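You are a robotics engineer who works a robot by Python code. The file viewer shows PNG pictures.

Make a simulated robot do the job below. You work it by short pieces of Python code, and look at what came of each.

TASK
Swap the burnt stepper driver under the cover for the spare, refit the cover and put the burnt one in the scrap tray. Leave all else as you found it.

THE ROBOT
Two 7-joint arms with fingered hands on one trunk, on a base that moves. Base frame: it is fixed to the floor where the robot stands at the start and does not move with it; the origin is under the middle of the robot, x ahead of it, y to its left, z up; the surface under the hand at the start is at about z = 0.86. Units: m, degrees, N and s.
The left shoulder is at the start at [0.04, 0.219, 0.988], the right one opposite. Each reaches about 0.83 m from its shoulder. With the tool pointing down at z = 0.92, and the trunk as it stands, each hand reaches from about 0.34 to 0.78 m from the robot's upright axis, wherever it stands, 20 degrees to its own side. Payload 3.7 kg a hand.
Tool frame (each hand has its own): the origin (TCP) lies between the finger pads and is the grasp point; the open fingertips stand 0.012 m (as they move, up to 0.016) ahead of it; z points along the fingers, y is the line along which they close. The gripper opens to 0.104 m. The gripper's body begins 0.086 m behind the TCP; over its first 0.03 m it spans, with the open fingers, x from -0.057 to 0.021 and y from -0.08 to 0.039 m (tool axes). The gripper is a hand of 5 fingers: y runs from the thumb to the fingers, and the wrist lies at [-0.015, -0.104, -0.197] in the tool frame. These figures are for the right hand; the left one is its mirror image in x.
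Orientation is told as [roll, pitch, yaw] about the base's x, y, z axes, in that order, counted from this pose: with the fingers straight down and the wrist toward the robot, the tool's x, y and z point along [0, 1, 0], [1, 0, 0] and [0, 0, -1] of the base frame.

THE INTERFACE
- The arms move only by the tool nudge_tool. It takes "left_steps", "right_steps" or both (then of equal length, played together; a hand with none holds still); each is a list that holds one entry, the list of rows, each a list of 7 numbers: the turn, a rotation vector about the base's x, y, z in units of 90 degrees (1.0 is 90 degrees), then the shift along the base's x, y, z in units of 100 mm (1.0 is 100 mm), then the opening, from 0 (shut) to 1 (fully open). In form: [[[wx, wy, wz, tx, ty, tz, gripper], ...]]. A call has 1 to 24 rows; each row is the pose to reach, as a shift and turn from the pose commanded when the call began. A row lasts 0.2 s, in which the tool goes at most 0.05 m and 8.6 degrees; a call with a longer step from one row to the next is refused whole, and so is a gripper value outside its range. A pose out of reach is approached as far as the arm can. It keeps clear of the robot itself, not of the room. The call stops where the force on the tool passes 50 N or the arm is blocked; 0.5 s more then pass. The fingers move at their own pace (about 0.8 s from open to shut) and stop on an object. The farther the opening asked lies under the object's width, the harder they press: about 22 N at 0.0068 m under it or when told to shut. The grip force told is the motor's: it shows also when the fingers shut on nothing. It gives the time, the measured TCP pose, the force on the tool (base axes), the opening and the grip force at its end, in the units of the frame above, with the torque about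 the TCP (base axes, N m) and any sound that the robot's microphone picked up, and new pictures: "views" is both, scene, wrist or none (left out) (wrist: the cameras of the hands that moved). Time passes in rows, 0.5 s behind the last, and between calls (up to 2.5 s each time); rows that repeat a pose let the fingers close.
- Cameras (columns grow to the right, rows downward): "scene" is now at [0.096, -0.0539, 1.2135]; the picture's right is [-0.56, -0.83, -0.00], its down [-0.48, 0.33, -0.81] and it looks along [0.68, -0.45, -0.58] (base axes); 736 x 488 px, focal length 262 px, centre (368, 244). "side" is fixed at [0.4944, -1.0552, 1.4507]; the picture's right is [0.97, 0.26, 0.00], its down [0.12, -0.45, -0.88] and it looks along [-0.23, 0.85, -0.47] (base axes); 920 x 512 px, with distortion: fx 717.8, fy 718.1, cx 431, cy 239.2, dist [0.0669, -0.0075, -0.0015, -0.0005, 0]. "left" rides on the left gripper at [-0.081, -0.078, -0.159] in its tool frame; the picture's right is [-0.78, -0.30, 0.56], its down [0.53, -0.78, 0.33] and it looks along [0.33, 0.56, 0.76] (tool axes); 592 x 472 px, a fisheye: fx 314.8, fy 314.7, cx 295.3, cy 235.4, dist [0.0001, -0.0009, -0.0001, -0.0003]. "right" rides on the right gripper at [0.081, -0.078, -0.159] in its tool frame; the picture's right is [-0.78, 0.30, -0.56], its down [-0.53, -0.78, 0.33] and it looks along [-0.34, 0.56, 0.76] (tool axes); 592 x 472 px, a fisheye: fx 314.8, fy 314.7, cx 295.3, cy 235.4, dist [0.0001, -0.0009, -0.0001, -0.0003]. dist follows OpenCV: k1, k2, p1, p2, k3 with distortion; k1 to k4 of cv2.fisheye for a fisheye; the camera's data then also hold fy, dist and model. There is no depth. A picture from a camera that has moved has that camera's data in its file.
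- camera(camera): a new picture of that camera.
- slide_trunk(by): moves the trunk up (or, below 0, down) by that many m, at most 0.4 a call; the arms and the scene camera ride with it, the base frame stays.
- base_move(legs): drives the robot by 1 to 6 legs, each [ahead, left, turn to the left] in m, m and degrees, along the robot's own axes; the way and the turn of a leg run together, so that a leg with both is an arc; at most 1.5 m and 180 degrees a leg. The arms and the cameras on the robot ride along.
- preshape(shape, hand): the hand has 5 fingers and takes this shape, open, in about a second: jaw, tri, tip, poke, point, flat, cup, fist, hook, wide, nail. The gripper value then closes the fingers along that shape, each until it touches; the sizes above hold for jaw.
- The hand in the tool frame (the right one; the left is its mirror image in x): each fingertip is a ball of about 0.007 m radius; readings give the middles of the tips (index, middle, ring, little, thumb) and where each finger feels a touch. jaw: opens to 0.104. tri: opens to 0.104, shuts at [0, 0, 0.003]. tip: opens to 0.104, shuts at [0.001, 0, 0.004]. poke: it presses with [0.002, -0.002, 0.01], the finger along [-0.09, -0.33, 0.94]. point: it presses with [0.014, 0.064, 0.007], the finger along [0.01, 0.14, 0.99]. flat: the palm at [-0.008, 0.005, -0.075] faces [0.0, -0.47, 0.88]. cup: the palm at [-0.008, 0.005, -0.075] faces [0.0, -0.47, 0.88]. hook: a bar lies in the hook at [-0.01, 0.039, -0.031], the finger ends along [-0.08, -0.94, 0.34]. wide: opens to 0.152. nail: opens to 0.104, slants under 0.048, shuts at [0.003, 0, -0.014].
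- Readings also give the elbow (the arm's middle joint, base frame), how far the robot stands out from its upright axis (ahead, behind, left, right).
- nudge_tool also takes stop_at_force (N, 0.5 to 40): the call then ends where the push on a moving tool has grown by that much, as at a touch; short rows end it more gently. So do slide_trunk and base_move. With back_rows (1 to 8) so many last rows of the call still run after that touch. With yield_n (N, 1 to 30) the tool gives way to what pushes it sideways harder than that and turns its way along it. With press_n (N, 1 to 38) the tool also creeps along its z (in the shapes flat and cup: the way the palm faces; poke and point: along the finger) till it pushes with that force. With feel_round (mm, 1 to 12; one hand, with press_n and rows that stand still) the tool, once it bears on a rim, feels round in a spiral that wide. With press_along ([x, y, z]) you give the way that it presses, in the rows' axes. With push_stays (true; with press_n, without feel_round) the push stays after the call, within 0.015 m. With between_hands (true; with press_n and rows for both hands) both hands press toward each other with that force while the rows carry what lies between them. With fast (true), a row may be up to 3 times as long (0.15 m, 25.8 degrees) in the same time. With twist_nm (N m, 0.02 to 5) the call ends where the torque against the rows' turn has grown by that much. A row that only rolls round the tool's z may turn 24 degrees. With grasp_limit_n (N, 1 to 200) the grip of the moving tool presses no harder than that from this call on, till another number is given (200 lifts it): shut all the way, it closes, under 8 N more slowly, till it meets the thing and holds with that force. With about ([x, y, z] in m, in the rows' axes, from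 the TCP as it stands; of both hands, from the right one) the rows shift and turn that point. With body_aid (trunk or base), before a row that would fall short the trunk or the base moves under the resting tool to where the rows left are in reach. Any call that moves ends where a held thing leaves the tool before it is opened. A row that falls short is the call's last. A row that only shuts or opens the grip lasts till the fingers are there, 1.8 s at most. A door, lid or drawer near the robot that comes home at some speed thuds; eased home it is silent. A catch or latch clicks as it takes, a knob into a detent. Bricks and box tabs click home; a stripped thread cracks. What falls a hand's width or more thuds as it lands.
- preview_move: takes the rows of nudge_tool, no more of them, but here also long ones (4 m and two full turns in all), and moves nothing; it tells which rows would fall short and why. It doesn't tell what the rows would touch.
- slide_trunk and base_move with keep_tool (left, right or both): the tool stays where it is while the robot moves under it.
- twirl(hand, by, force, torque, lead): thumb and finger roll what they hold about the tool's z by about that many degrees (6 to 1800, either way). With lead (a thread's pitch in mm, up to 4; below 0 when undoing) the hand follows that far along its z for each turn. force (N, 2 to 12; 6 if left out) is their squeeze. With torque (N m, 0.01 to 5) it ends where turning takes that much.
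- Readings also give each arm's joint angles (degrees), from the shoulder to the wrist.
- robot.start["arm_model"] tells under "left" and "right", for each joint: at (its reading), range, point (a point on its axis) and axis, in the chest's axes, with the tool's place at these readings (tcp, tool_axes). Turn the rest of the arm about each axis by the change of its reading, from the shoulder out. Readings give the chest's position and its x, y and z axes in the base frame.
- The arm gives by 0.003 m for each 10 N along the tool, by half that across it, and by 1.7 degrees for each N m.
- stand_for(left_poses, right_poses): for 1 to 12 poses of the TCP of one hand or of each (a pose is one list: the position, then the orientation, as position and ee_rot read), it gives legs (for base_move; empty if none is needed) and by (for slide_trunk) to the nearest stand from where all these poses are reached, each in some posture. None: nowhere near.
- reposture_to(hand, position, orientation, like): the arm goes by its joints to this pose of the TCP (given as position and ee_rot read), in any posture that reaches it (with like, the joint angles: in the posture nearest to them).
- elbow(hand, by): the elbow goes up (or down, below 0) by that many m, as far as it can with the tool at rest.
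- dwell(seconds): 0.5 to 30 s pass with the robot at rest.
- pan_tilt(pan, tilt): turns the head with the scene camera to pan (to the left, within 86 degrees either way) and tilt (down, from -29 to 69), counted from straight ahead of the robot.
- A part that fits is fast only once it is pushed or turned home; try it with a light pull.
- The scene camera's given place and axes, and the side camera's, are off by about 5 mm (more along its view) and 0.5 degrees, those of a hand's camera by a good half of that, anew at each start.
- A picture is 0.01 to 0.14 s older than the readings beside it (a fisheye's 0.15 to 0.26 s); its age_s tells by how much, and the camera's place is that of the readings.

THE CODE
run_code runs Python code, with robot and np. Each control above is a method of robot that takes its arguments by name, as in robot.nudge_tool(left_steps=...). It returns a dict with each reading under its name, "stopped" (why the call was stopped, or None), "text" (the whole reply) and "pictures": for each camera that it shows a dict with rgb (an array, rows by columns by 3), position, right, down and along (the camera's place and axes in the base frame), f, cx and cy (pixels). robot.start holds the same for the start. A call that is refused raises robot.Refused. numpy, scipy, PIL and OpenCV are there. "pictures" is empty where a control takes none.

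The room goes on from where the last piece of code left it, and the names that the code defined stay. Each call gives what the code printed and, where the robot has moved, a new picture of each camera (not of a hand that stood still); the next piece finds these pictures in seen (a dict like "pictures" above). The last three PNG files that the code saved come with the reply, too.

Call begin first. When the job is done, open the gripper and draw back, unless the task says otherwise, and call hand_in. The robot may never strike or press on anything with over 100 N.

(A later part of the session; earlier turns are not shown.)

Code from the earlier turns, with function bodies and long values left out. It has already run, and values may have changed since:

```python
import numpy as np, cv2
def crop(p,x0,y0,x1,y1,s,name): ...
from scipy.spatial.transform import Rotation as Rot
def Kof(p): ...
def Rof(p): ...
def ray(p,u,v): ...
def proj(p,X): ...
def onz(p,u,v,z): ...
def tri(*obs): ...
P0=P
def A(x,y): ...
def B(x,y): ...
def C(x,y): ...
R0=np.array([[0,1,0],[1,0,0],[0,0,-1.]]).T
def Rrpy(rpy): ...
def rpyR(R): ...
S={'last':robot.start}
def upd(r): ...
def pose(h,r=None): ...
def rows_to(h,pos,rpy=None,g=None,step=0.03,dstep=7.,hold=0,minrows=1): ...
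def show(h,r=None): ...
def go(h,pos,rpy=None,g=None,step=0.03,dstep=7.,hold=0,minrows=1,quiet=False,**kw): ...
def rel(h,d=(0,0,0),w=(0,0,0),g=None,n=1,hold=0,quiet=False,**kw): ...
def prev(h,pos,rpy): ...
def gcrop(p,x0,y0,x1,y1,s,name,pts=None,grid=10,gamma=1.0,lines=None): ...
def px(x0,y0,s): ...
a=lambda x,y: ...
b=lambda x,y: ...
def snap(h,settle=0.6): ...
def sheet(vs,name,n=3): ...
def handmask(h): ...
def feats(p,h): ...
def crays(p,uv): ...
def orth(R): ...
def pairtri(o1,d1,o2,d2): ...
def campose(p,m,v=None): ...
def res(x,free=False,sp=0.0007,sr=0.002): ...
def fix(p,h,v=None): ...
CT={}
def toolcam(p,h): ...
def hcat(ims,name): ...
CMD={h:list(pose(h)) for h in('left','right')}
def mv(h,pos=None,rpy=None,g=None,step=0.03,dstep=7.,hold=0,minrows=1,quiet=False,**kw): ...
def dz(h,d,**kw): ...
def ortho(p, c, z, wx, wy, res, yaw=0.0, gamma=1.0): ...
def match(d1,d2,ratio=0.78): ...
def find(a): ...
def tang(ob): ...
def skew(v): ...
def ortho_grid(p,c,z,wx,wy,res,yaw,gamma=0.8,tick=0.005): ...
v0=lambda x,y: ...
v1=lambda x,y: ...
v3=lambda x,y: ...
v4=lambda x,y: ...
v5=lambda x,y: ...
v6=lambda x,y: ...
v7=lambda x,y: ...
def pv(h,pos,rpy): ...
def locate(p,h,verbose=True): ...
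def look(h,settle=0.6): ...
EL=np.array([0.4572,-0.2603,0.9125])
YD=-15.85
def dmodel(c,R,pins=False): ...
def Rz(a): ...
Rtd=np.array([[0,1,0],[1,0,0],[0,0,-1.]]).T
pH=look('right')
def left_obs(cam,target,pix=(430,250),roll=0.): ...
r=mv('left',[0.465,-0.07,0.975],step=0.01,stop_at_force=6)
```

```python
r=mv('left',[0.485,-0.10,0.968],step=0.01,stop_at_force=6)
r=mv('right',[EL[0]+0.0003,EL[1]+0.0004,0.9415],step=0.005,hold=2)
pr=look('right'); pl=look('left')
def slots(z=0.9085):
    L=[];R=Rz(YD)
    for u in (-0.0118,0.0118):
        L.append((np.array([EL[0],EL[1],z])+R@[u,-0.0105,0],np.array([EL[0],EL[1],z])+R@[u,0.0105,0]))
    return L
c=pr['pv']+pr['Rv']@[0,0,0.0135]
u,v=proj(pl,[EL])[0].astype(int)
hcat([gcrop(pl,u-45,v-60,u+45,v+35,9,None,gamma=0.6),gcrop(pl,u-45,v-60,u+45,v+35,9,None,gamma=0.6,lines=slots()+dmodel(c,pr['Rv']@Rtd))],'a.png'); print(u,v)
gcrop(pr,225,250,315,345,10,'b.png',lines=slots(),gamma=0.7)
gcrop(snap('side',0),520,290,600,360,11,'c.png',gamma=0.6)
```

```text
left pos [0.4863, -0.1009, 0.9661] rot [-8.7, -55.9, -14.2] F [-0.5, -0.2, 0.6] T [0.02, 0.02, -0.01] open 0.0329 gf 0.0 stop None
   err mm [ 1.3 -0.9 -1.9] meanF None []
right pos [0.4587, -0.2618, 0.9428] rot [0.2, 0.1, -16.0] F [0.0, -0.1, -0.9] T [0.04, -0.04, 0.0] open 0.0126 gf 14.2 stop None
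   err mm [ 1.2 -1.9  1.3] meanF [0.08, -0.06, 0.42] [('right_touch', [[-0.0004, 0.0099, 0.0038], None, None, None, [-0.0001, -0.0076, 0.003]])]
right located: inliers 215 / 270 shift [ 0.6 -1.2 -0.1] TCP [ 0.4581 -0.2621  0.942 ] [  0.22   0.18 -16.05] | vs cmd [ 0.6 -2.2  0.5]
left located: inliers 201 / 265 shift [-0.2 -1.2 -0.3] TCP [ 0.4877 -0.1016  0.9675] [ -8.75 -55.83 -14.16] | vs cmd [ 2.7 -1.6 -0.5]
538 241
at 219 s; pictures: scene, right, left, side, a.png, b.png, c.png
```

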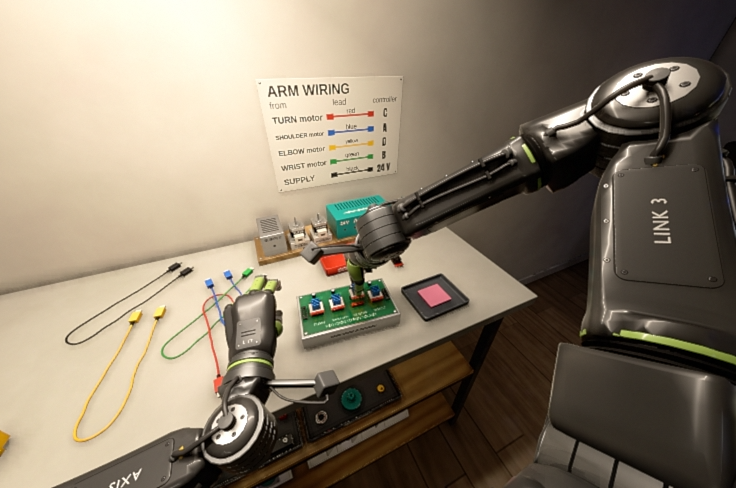

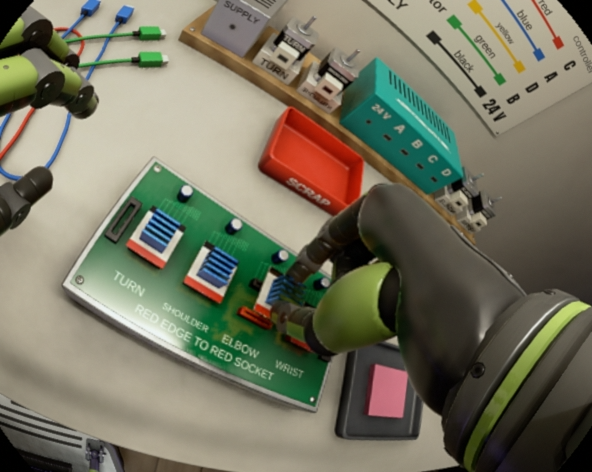

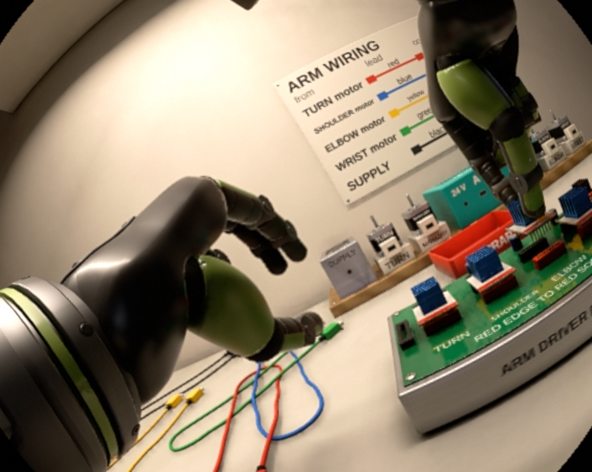

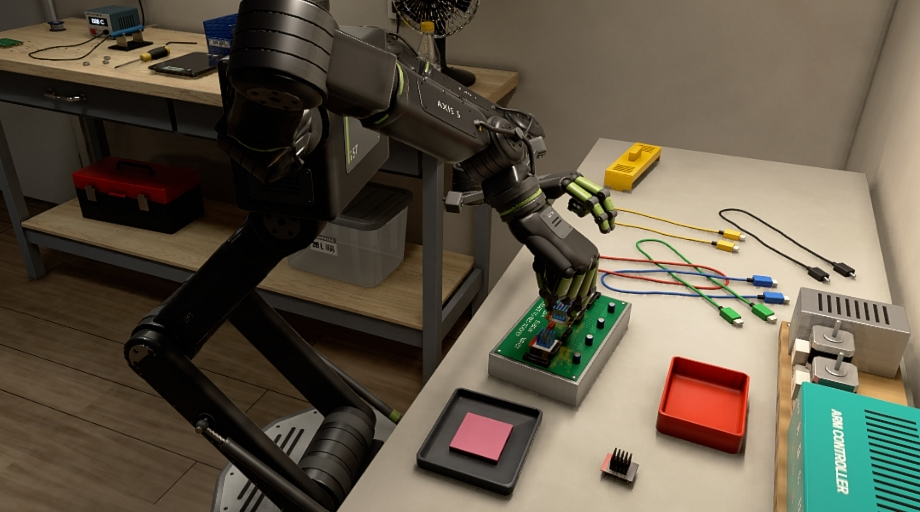

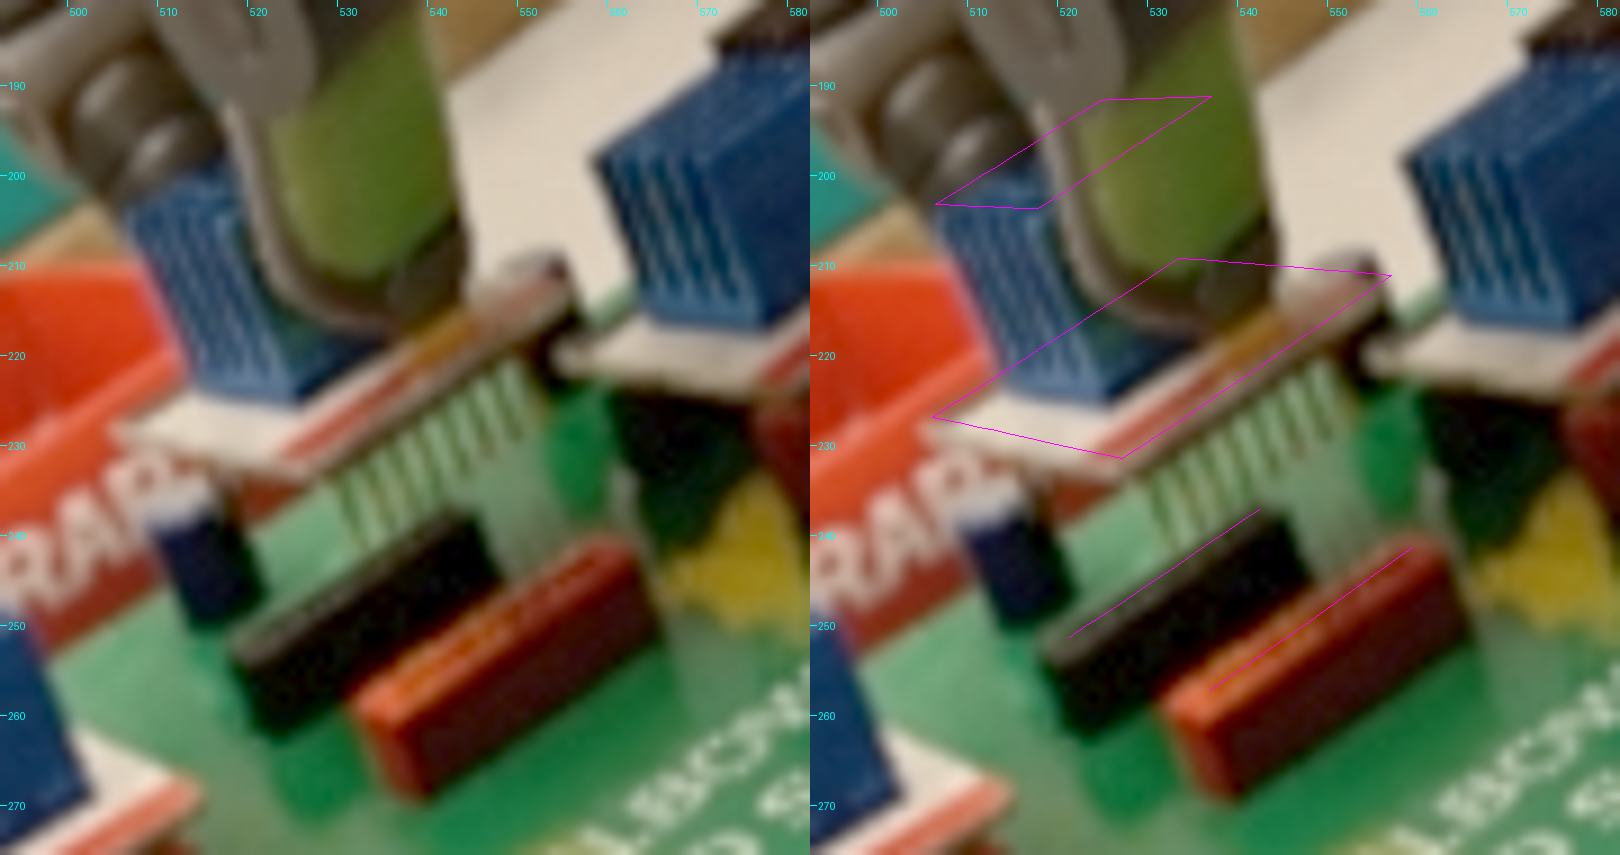

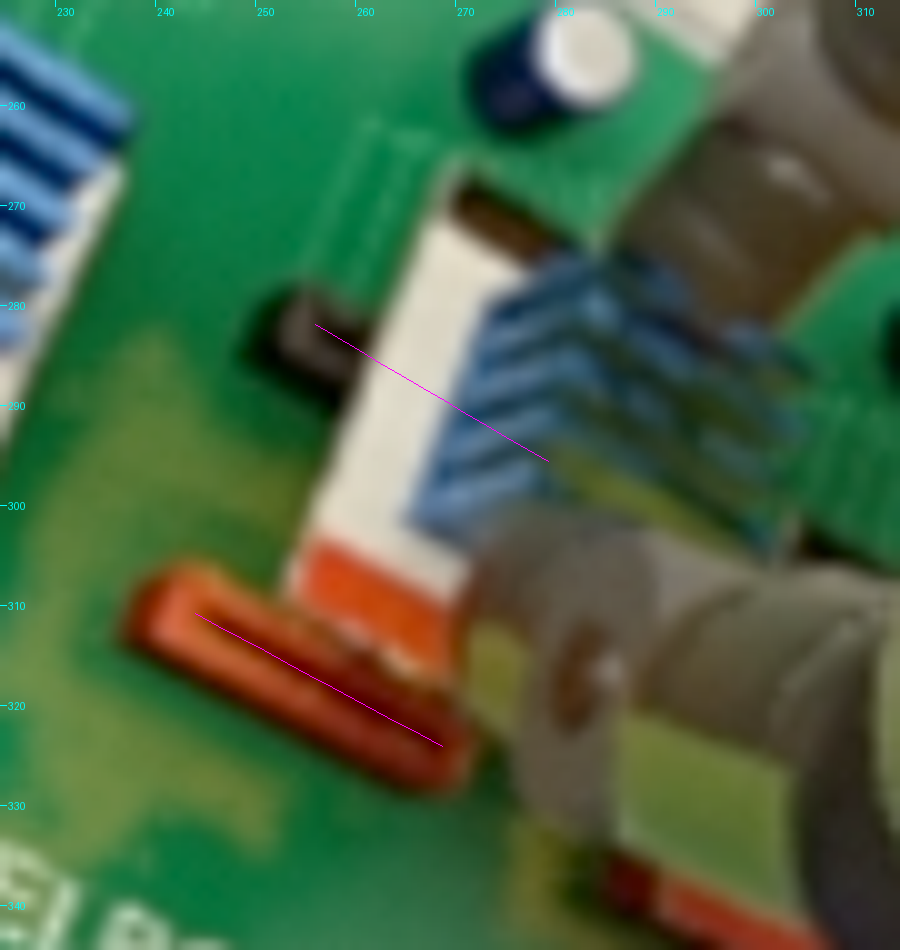

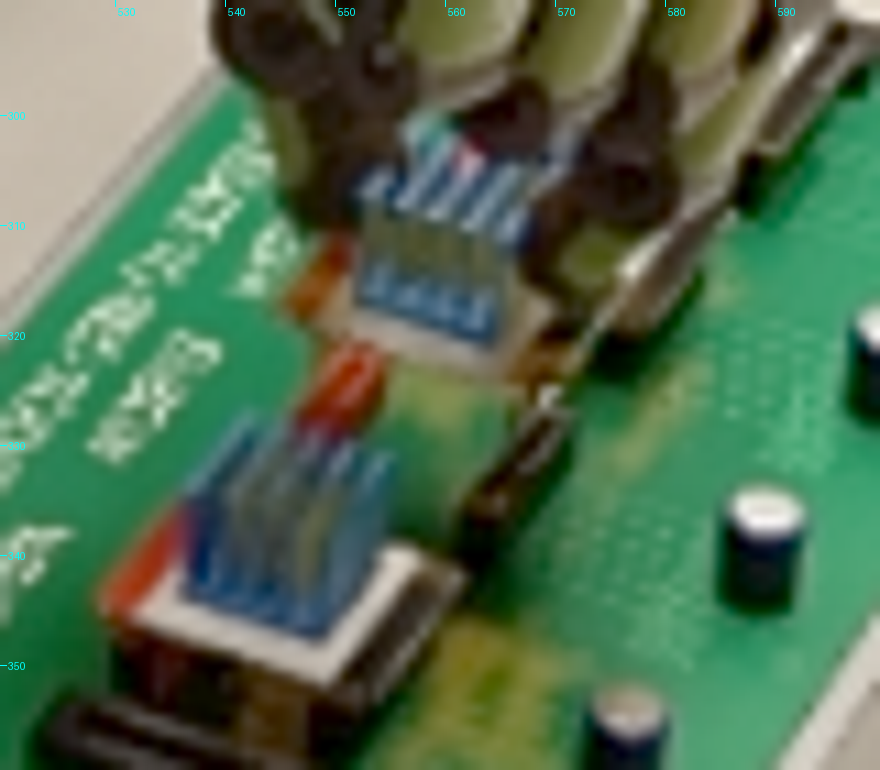

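```python
RB=Rz(YD)
def bf_(X): return (RB.T@(X-EL)*1000).round(2)
L_=lambda x,y:px(493,181,9)(pl,x,y); R_=lambda x,y:px(225,250,10)(pr,x,y)
for k,o in {'FL top':[L_(108,430),R_(466,172)],'NL top':[L_(297,464),R_(296,598)],'sink base NL':[L_(297,408),R_(403,522)],'sink base FL':[L_(190,392),R_(487,298)]}.items():
    X,e=tri(*o); print(k,bf_(X),e)
print('TCP',bf_(pr['pv']))
for k,(x,y) in {'pin first tip':(362,548),'pin last tip':(553,405)}.items():
    o,d=ray(*L_(x,y)); o_=RB.T@(o-EL); d_=RB.T@d; t=(-0.0112-o_[0])/d_[0]; print(k,((o_+t*d_)*1000).round(2))
for k,(x,y) in {'red top NL':(392,717),'red top FL':(345,700),'red top NR':(643,547),'red base NL':(425,800),'red base NR':(668,645)}.items():
    o,d=ray(*L_(x,y)); o_=RB.T@(o-EL); d_=RB.T@d; t=((-0.0146 if 'N' in k else -0.0088)-o_[0])/d_[0]; print(k,((o_+t*d_)*1000).round(2))
hcat([gcrop(pl,455,235,545,315,9,None,gamma=0.6),gcrop(pr,170,230,255,310,9,None,gamma=0.8)],'a.png')
gcrop(pl,520,205,570,272,16,'b.png',gamma=0.7)
```

```text
FL top [18.47 12.72 15.67] [0.8, 0.8]
NL top [-14.26  12.58  16.2 ] [0.6, 0.6]
sink base NL [-6.5   7.69 16.96] [0.3, 0.3]
sink base FL [10.38  8.2  17.15] [0.5, 0.5]
TCP [ 1.34 -1.46 29.53]
pin first tip [-11.2    9.25   6.85]
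pin last tip [-11.2  -10.79   7.52]
red top NL [-14.6   13.22  -4.08]
red top FL [-8.8  13.91 -3.49]
red top NR [-14.6  -12.42  -4.64]
red base NL [-14.6   12.84 -11.2 ]
red base NR [-14.6  -11.88 -12.53]
at 219 s; pictures: a.png, b.png
```

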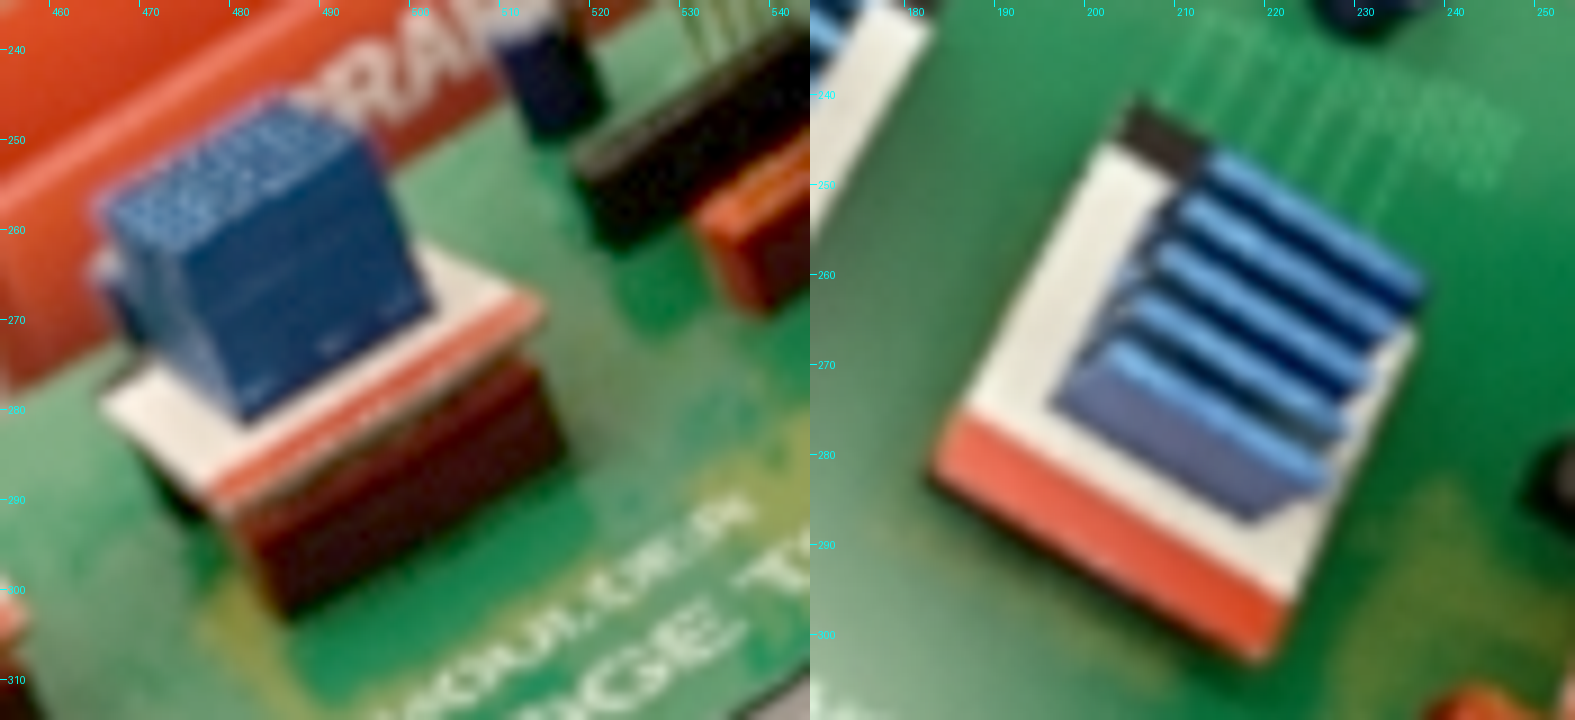

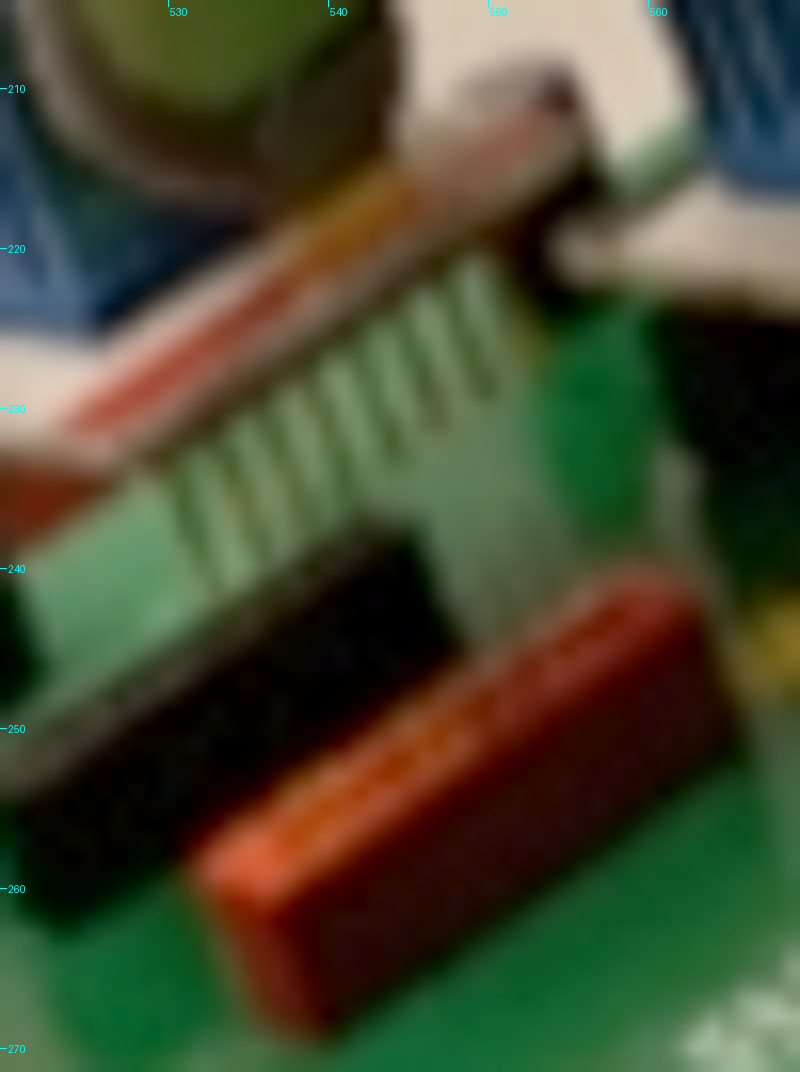

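```python
L2=lambda x,y:px(455,235,9)(pl,x,y); R2=lambda x,y:px(170,230,9)(pr,x-810,y)
for k,o in {'FL top':[L2(103,385),R2(1138,97)],'NL top':[L2(215,505),R2(928,466)],'sink base NL':[L2(245,428),R2(1046,405)],'NR':[L2(547,312),R2(1262,664)],'sink top NL':[L2(178,258),R2(1105,355)],'sink top FL':[L2(97,205),R2(1217,145)],'sink top NR':[L2(365,140),R2(1322,488)]}.items():
    X,e=tri(*o); print(k,bf_(X)-[0,43.8,0],e)
```

```text
FL top [17.13 12.72 -0.6 ] [0.4, 0.4]
NL top [-16.72  14.3    0.57] [0.2, 0.2]
sink base NL [-8.28  8.57  0.78] [0.0, 0.0]
NR [-16.66 -13.9   -0.24] [0.4, 0.4]
sink top NL [-7.95  8.4  14.48] [0.2, 0.2]
sink top FL [ 9.61  8.47 15.22] [0.1, 0.1]
sink top NR [-8.16 -8.56 14.85] [0.4, 0.4]
at 219 s; pictures: none, as the robot has not moved
```

```python
def servo(h,target,n=5,tol=0.00025,gain=0.8,zfix=True):
    for k in range(n):
        p=look(h); e=np.array(target)-p['pv']
        if not zfix: e[2]=0
        if np.linalg.norm(e[:2])<tol and abs(e[2])<0.0008: break
        mv(h,CMD[h][0]+gain*e,hold=2,quiet=True)
    else: p=look(h)
    return p
TG=EL+RB@[-0.0005,-0.00055,0]
mv('right',CMD['right'][0]+RB@[-0.0018,0.0009,-0.007],step=0.003,hold=2)
pr=servo('right',[TG[0],TG[1],0.9340]); print(bf_(pr['pv']))
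pl=look('left')
hcat([gcrop(pl,500,195,580,275,10,None,gamma=0.6),gcrop(pr,235,255,315,335,10,None,gamma=0.7)],'a.png')
gcrop(snap('side',0),520,290,600,360,11,'c.png',gamma=0.6)
```

```text
right pos [0.457, -0.2591, 0.9336] rot [0.2, 0.1, -15.9] F [-0.4, -0.7, -0.5] T [0.03, 0.03, 0.0] open 0.0126 gf 13.5 stop None
   err mm [ 1.  -0.6 -0.9] meanF [-0.23, 0.31, -0.04] [('right_touch', [[-0.0006, 0.0102, 0.0034], None, None, None, [0.0004, -0.0079, 0.0029]])]
right located: inliers 200 / 251 shift [-0.6 -0.9 -0.9] TCP [ 0.4562 -0.2601  0.9349] [  0.2    0.22 -16.06] | vs cmd [ 0.2 -1.6  0.4]
right located: inliers 209 / 253 shift [-0.5 -0.9 -0.8] TCP [ 0.4562 -0.2601  0.9349] [  0.21   0.22 -16.06] | vs cmd [-0.1 -1.1  1.1]
right located: inliers 210 / 256 shift [-1.8 -0.4  1.1] TCP [ 0.4571 -0.2601  0.933 ] [  0.21   0.2  -16.05] | vs cmd [ 0.5 -0.6 -0.1]
right located: inliers 198 / 253 shift [-0.1 -0.9 -0.1] TCP [ 0.4572 -0.2604  0.9339] [  0.21   0.22 -16.06] | vs cmd [ 1.  -0.5  0.1]
right located: inliers 200 / 244 shift [-0.6 -1.8  0.3] TCP [ 0.4567 -0.2603  0.9345] [  0.2    0.23 -16.08] | vs cmd [ 1.  -0.1  0.6]
right located: inliers 202 / 258 shift [-0.8 -0.  -0.3] TCP [ 0.4556 -0.2614  0.9339] [  0.2    0.23 -16.07] | vs cmd [ 0.1 -1.   0.4]
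[-1.2  -1.53 21.36]
left located: inliers 198 / 263 shift [-0.  -1.1 -0.4] TCP [ 0.4879 -0.1016  0.9674] [ -8.76 -55.84 -14.17] | vs cmd [ 2.9 -1.6 -0.6]
at 229 s; pictures: scene, right, side, a.png, c.png
```

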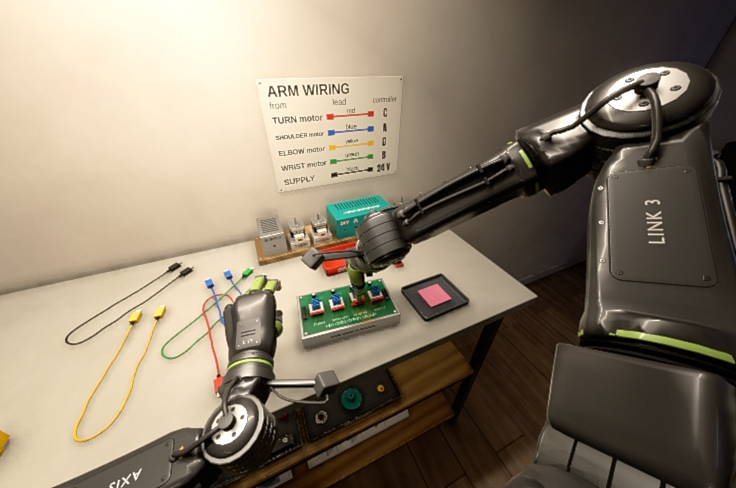

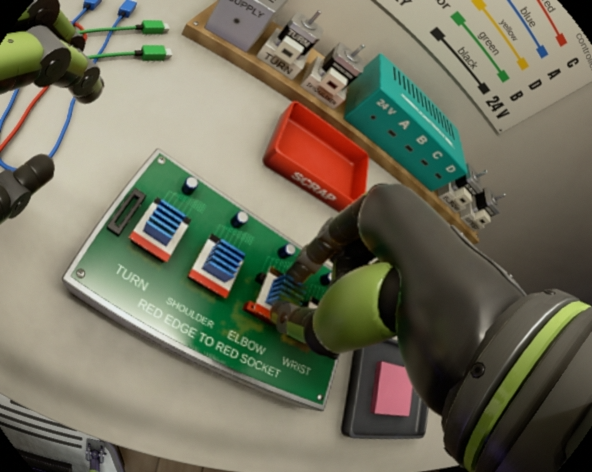

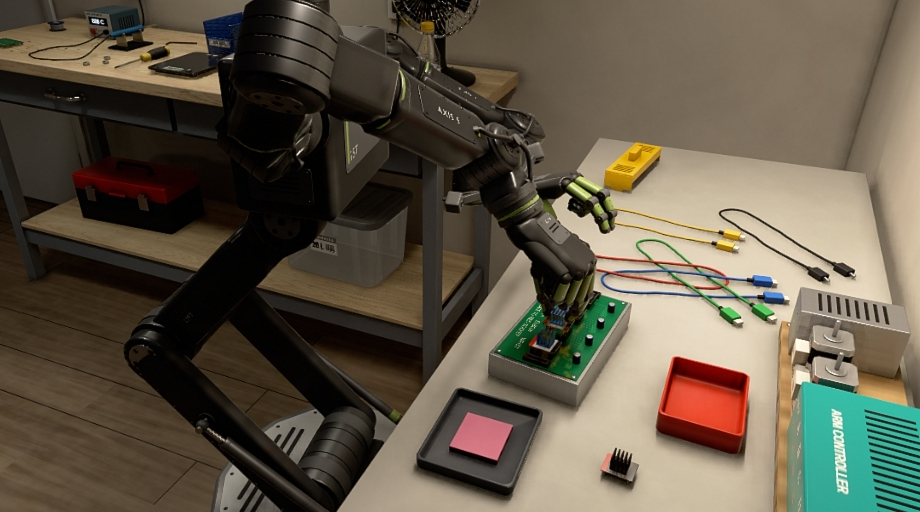

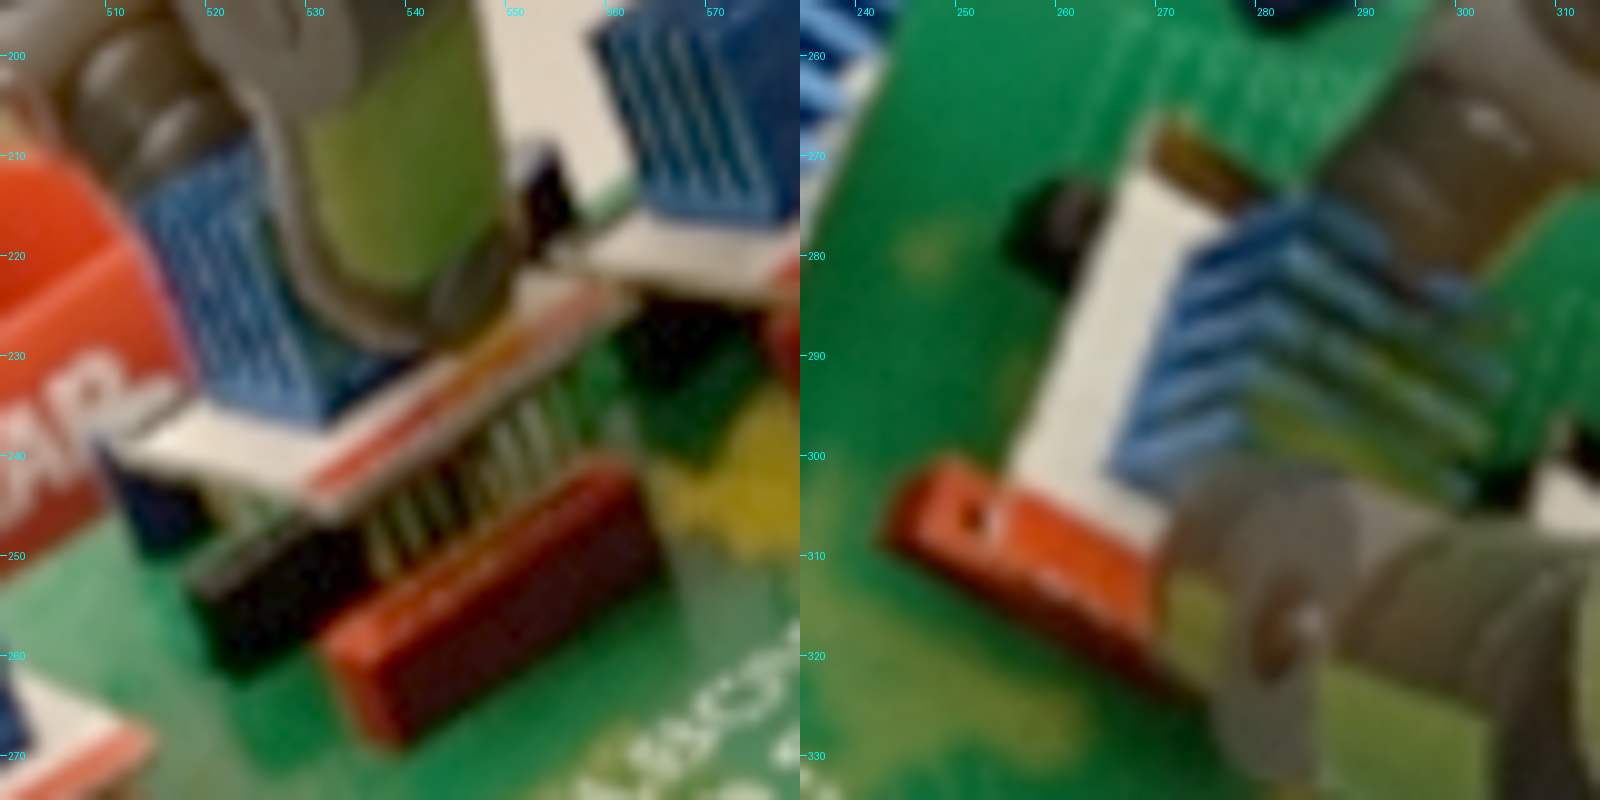

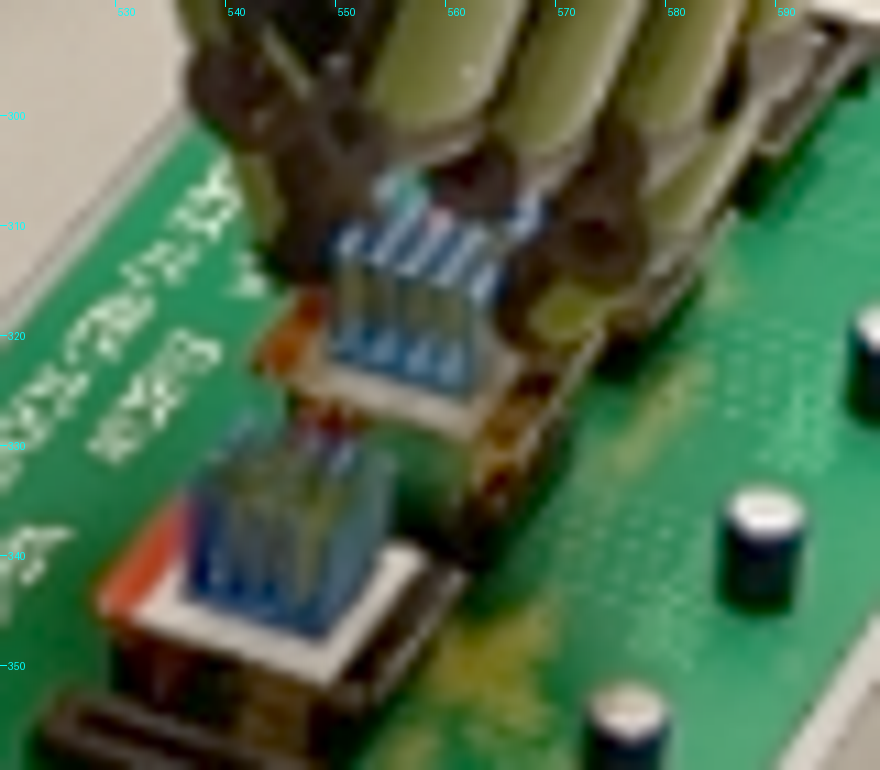

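```python
def creep(h,TG,n,dzs=-0.001,fmax=2.0,gain=0.5,p=None,zmin=0):
    for k in range(n):
        e=TG[:2]-p['pv'][:2]
        r=mv(h,CMD[h][0]+[gain*e[0],gain*e[1],dzs],hold=3,quiet=True); f=np.array(r[h+'_mean force'])
        p=locate(snap(h,0),h,False)
        print('cmd z %.4f'%CMD[h][0][2],'TCP',bf_(p['pv']),'F',(RB.T@f).round(1),r['stopped'],[(k_,v) for k_,v in r.items() if 'sound' in k_ or 'hear' in k_])
        if f[2]>fmax or np.linalg.norm(f[:2])>4 or r['stopped'] or p['pv'][2]<zmin: break
    return p
pr=creep('right',TG,2,dzs=-0.0005,p=pr)
pr=creep('right',TG,5,p=pr)
pl=look('left')
hcat([gcrop(pl,500,195,580,275,10,None,gamma=0.6),gcrop(pr,235,255,315,335,10,None,gamma=0.7)],'a.png')
```

```text
cmd z 0.9330 TCP [-1.32 -0.42 20.64] F [ 0.   0.1 -0.4] None []
cmd z 0.9325 TCP [-1.26 -0.44 20.72] F [-0.2 -0.   0. ] None []
cmd z 0.9315 TCP [-0.05 -0.38 19.47] F [-0.1 -0.2  0.3] None []
cmd z 0.9305 TCP [-0.04 -0.6  18.56] F [-0.8  0.6  0.9] None []
cmd z 0.9295 TCP [-0.56 -0.74 17.01] F [ 0.2  0.3 -0. ] None []
cmd z 0.9285 TCP [-0.13 -0.06 15.64] F [ 0.1 -0.2 -0.4] None []
cmd z 0.9275 TCP [-0.09 -0.08 15.65] F [-0.2 -0.   0. ] None []
left located: inliers 214 / 287 shift [ 0.  -1.  -0.4] TCP [ 0.4879 -0.1015  0.9674] [ -8.76 -55.84 -14.18] | vs cmd [ 2.9 -1.5 -0.6]
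at 236 s; pictures: scene, right, side, a.png
```

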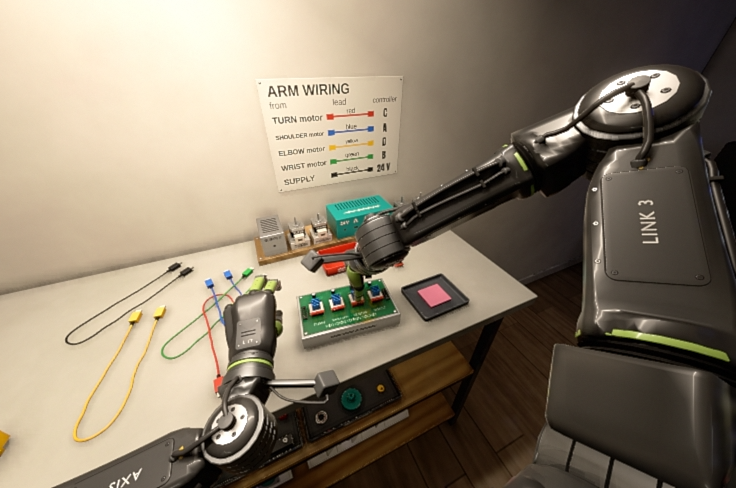

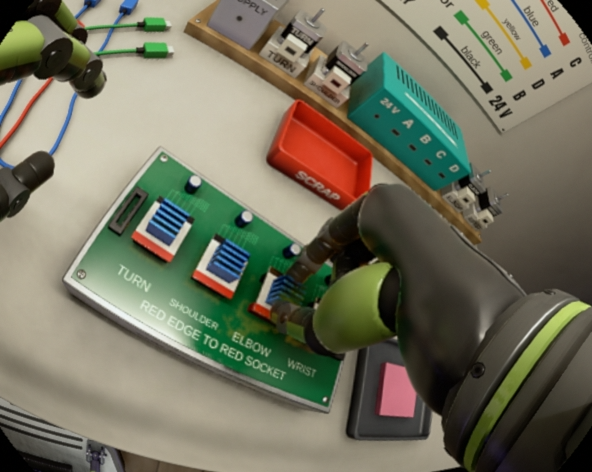

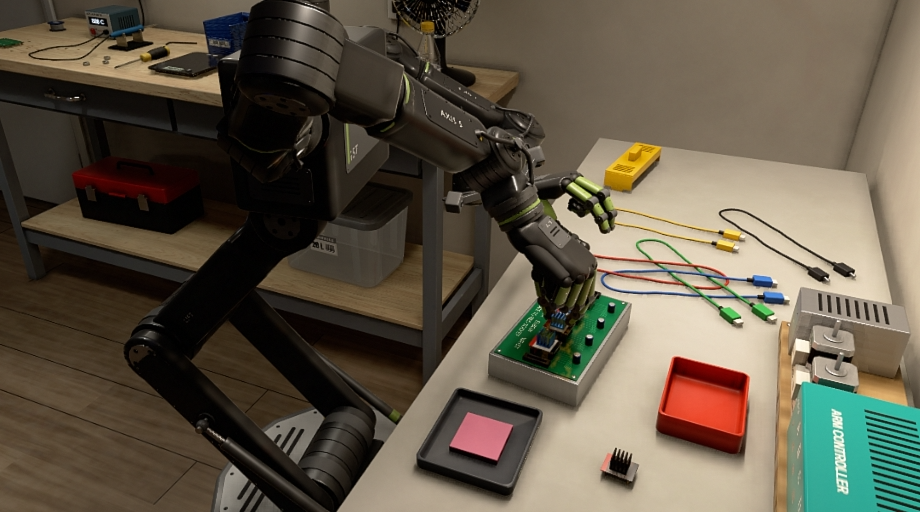

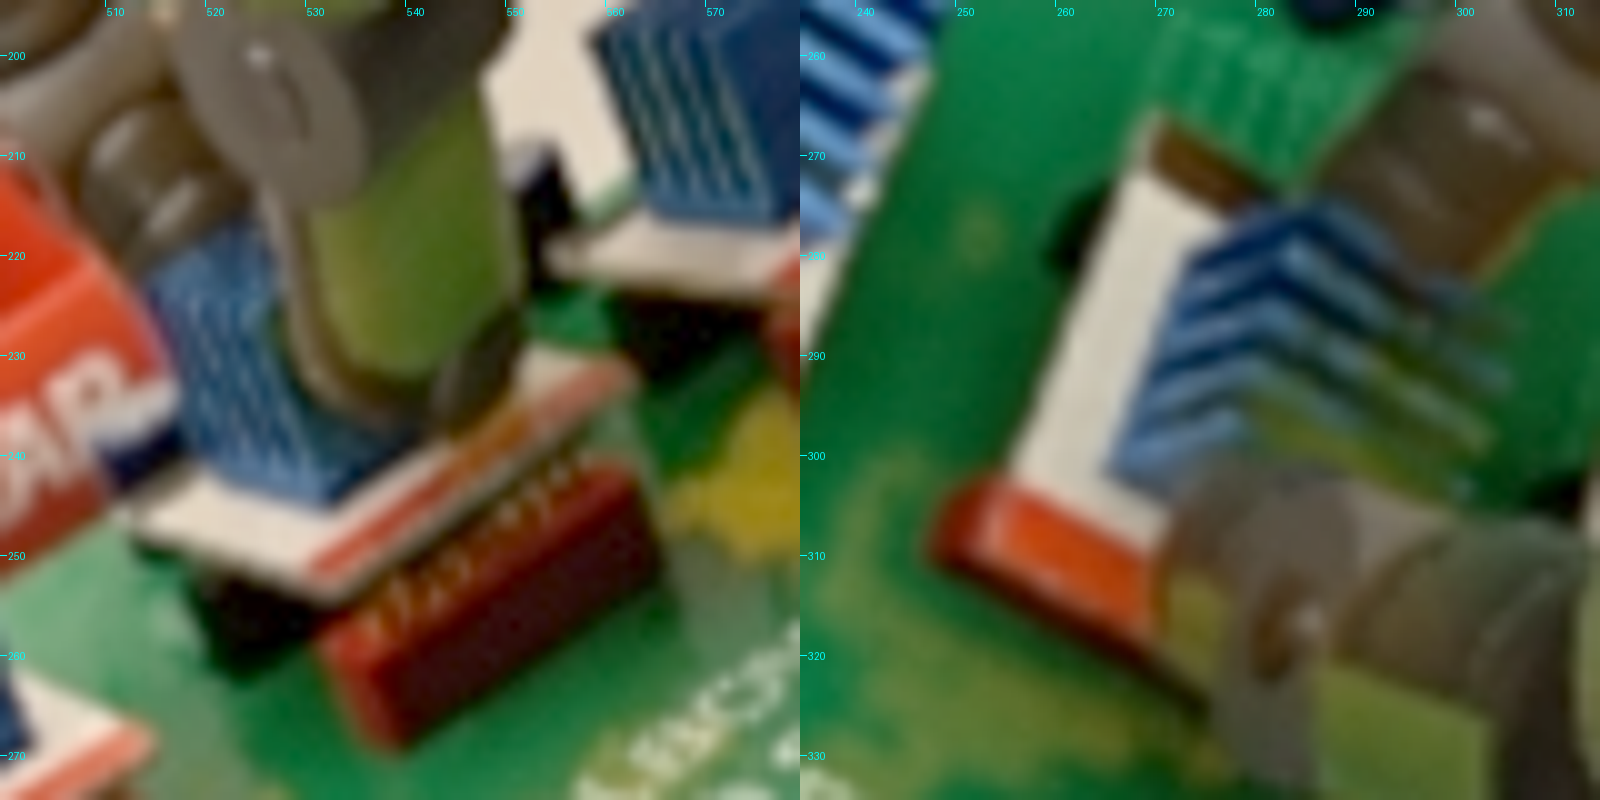

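```python
pr=creep('right',TG,9,dzs=-0.0008,fmax=8,gain=0.15,p=pr)
print(S['last']['text'])
pl=look('left')
hcat([gcrop(pl,500,195,580,275,10,None,gamma=0.6,lines=dmodel(EL,RB)),gcrop(pr,235,255,315,335,10,None,gamma=0.7,lines=dmodel(EL,RB))],'a.png')
gcrop(pl,455,175,592,315,8,'b.png',gamma=0.6)
```

```text
cmd z 0.9267 TCP [-0.06 -0.35 14.68] F [-0.7 -0.1 -0. ] None []
cmd z 0.9259 TCP [-0.03 -0.62 14.45] F [-0.7  0.3 -0.1] None []
cmd z 0.9251 TCP [ 0.01 -0.83 14.25] F [-1.  -0.2  0.5] None []
cmd z 0.9243 TCP [-0.37 -0.72 13.17] F [0.3 0.8 1.3] None []
cmd z 0.9235 TCP [-0.84 -0.38 13.08] F [0.8 1.1 4.4] None [('heard', 'snap')]
cmd z 0.9227 TCP [-0.63 -0.33 12.78] F [-0.3  0.8  4.5] None []
cmd z 0.9219 TCP [-0.69 -0.27 12.9 ] F [-0.7  0.7  5. ] None []
cmd z 0.9211 TCP [-0.6  -0.41 12.64] F [-0.5  1.2  6.7] None []
cmd z 0.9203 TCP [-0.82 -0.06 12.48] F [-0.1 -0.4  8.8] None []
clock: 243.8
left_position: [0.4861, -0.1001, 0.9675]
left_ee_rot: [-8.7, -55.9, -14.2]
left_contact_force: [-0.2, 0.1, -0.4]
left_mean force: [-0.05, -0.22, 0.0]
left_torque: [-0.01, 0.02, 0.03]
left_opening: 0.0329
left_gripper_force: 0.0
left_shape: tri
left_fingertips: [[-0.009, 0.024, 0.0048], [0.0096, 0.0249, 0.0043], [0.0253, -0.0071, -0.0549], [0.0356, -0.0082, -0.0622], [-0.0009, -0.0247, 0.0031]]
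left_joint angles: [60.6, 16.2, -88.1, 116.9, -30.1, -77.0, 88.8]
left_elbow: [0.3133, 0.2901, 0.9633]
right_position: [0.4558, -0.2602, 0.9229]
right_ee_rot: [0.3, 0.0, -16.0]
right_contact_force: [-0.8, -0.7, 9.4]
right_mean force: [-0.24, -0.3, 8.84]
right_torque: [-0.02, -0.02, -0.05]
right_opening: 0.0129
right_gripper_force: 14.0
right_shape: tip
right_fingertips: [[-0.0002, 0.0137, 0.0038], [-0.0083, -0.003, -0.0583], [-0.0244, -0.0045, -0.0662], [-0.0378, -0.005, -0.0708], [0.0001, -0.0128, 0.0036]]
right_touch: [[0.0003, 0.0099, 0.0046], -, -, -, [0.0005, -0.0081, 0.0028]]
right_joint angles: [-39.6, 134.4, 28.3, 126.3, 62.2, -53.1, 100.3]
right_elbow: [0.1979, -0.4381, 1.2805]
right joints allow a turn about the tool's z of: [80.0, -40.0]
trunk travel left (down, up): [-0.353, 0.118]
robot x, y, heading: [-0.0008, 0.0013, 0.0]
stands out: [0.518, 0.372, 0.344, 0.518]
chest position: [-0.0005, -0.0006, 1.1167]
chest axes: [[1.0, -0.0001, -0.0007], [0.0001, 1.0, 0.0008], [0.0007, -0.0008, 1.0]]
head pan, tilt: [-34.0, 35.4]
left located: inliers 203 / 261 shift [-0.6 -1.4 -0.3] TCP [ 0.487  -0.1015  0.9677] [ -8.76 -55.84 -14.14] | vs cmd [ 2.  -1.5 -0.3]
at 244 s; pictures: scene, right, side, a.png, b.png
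```

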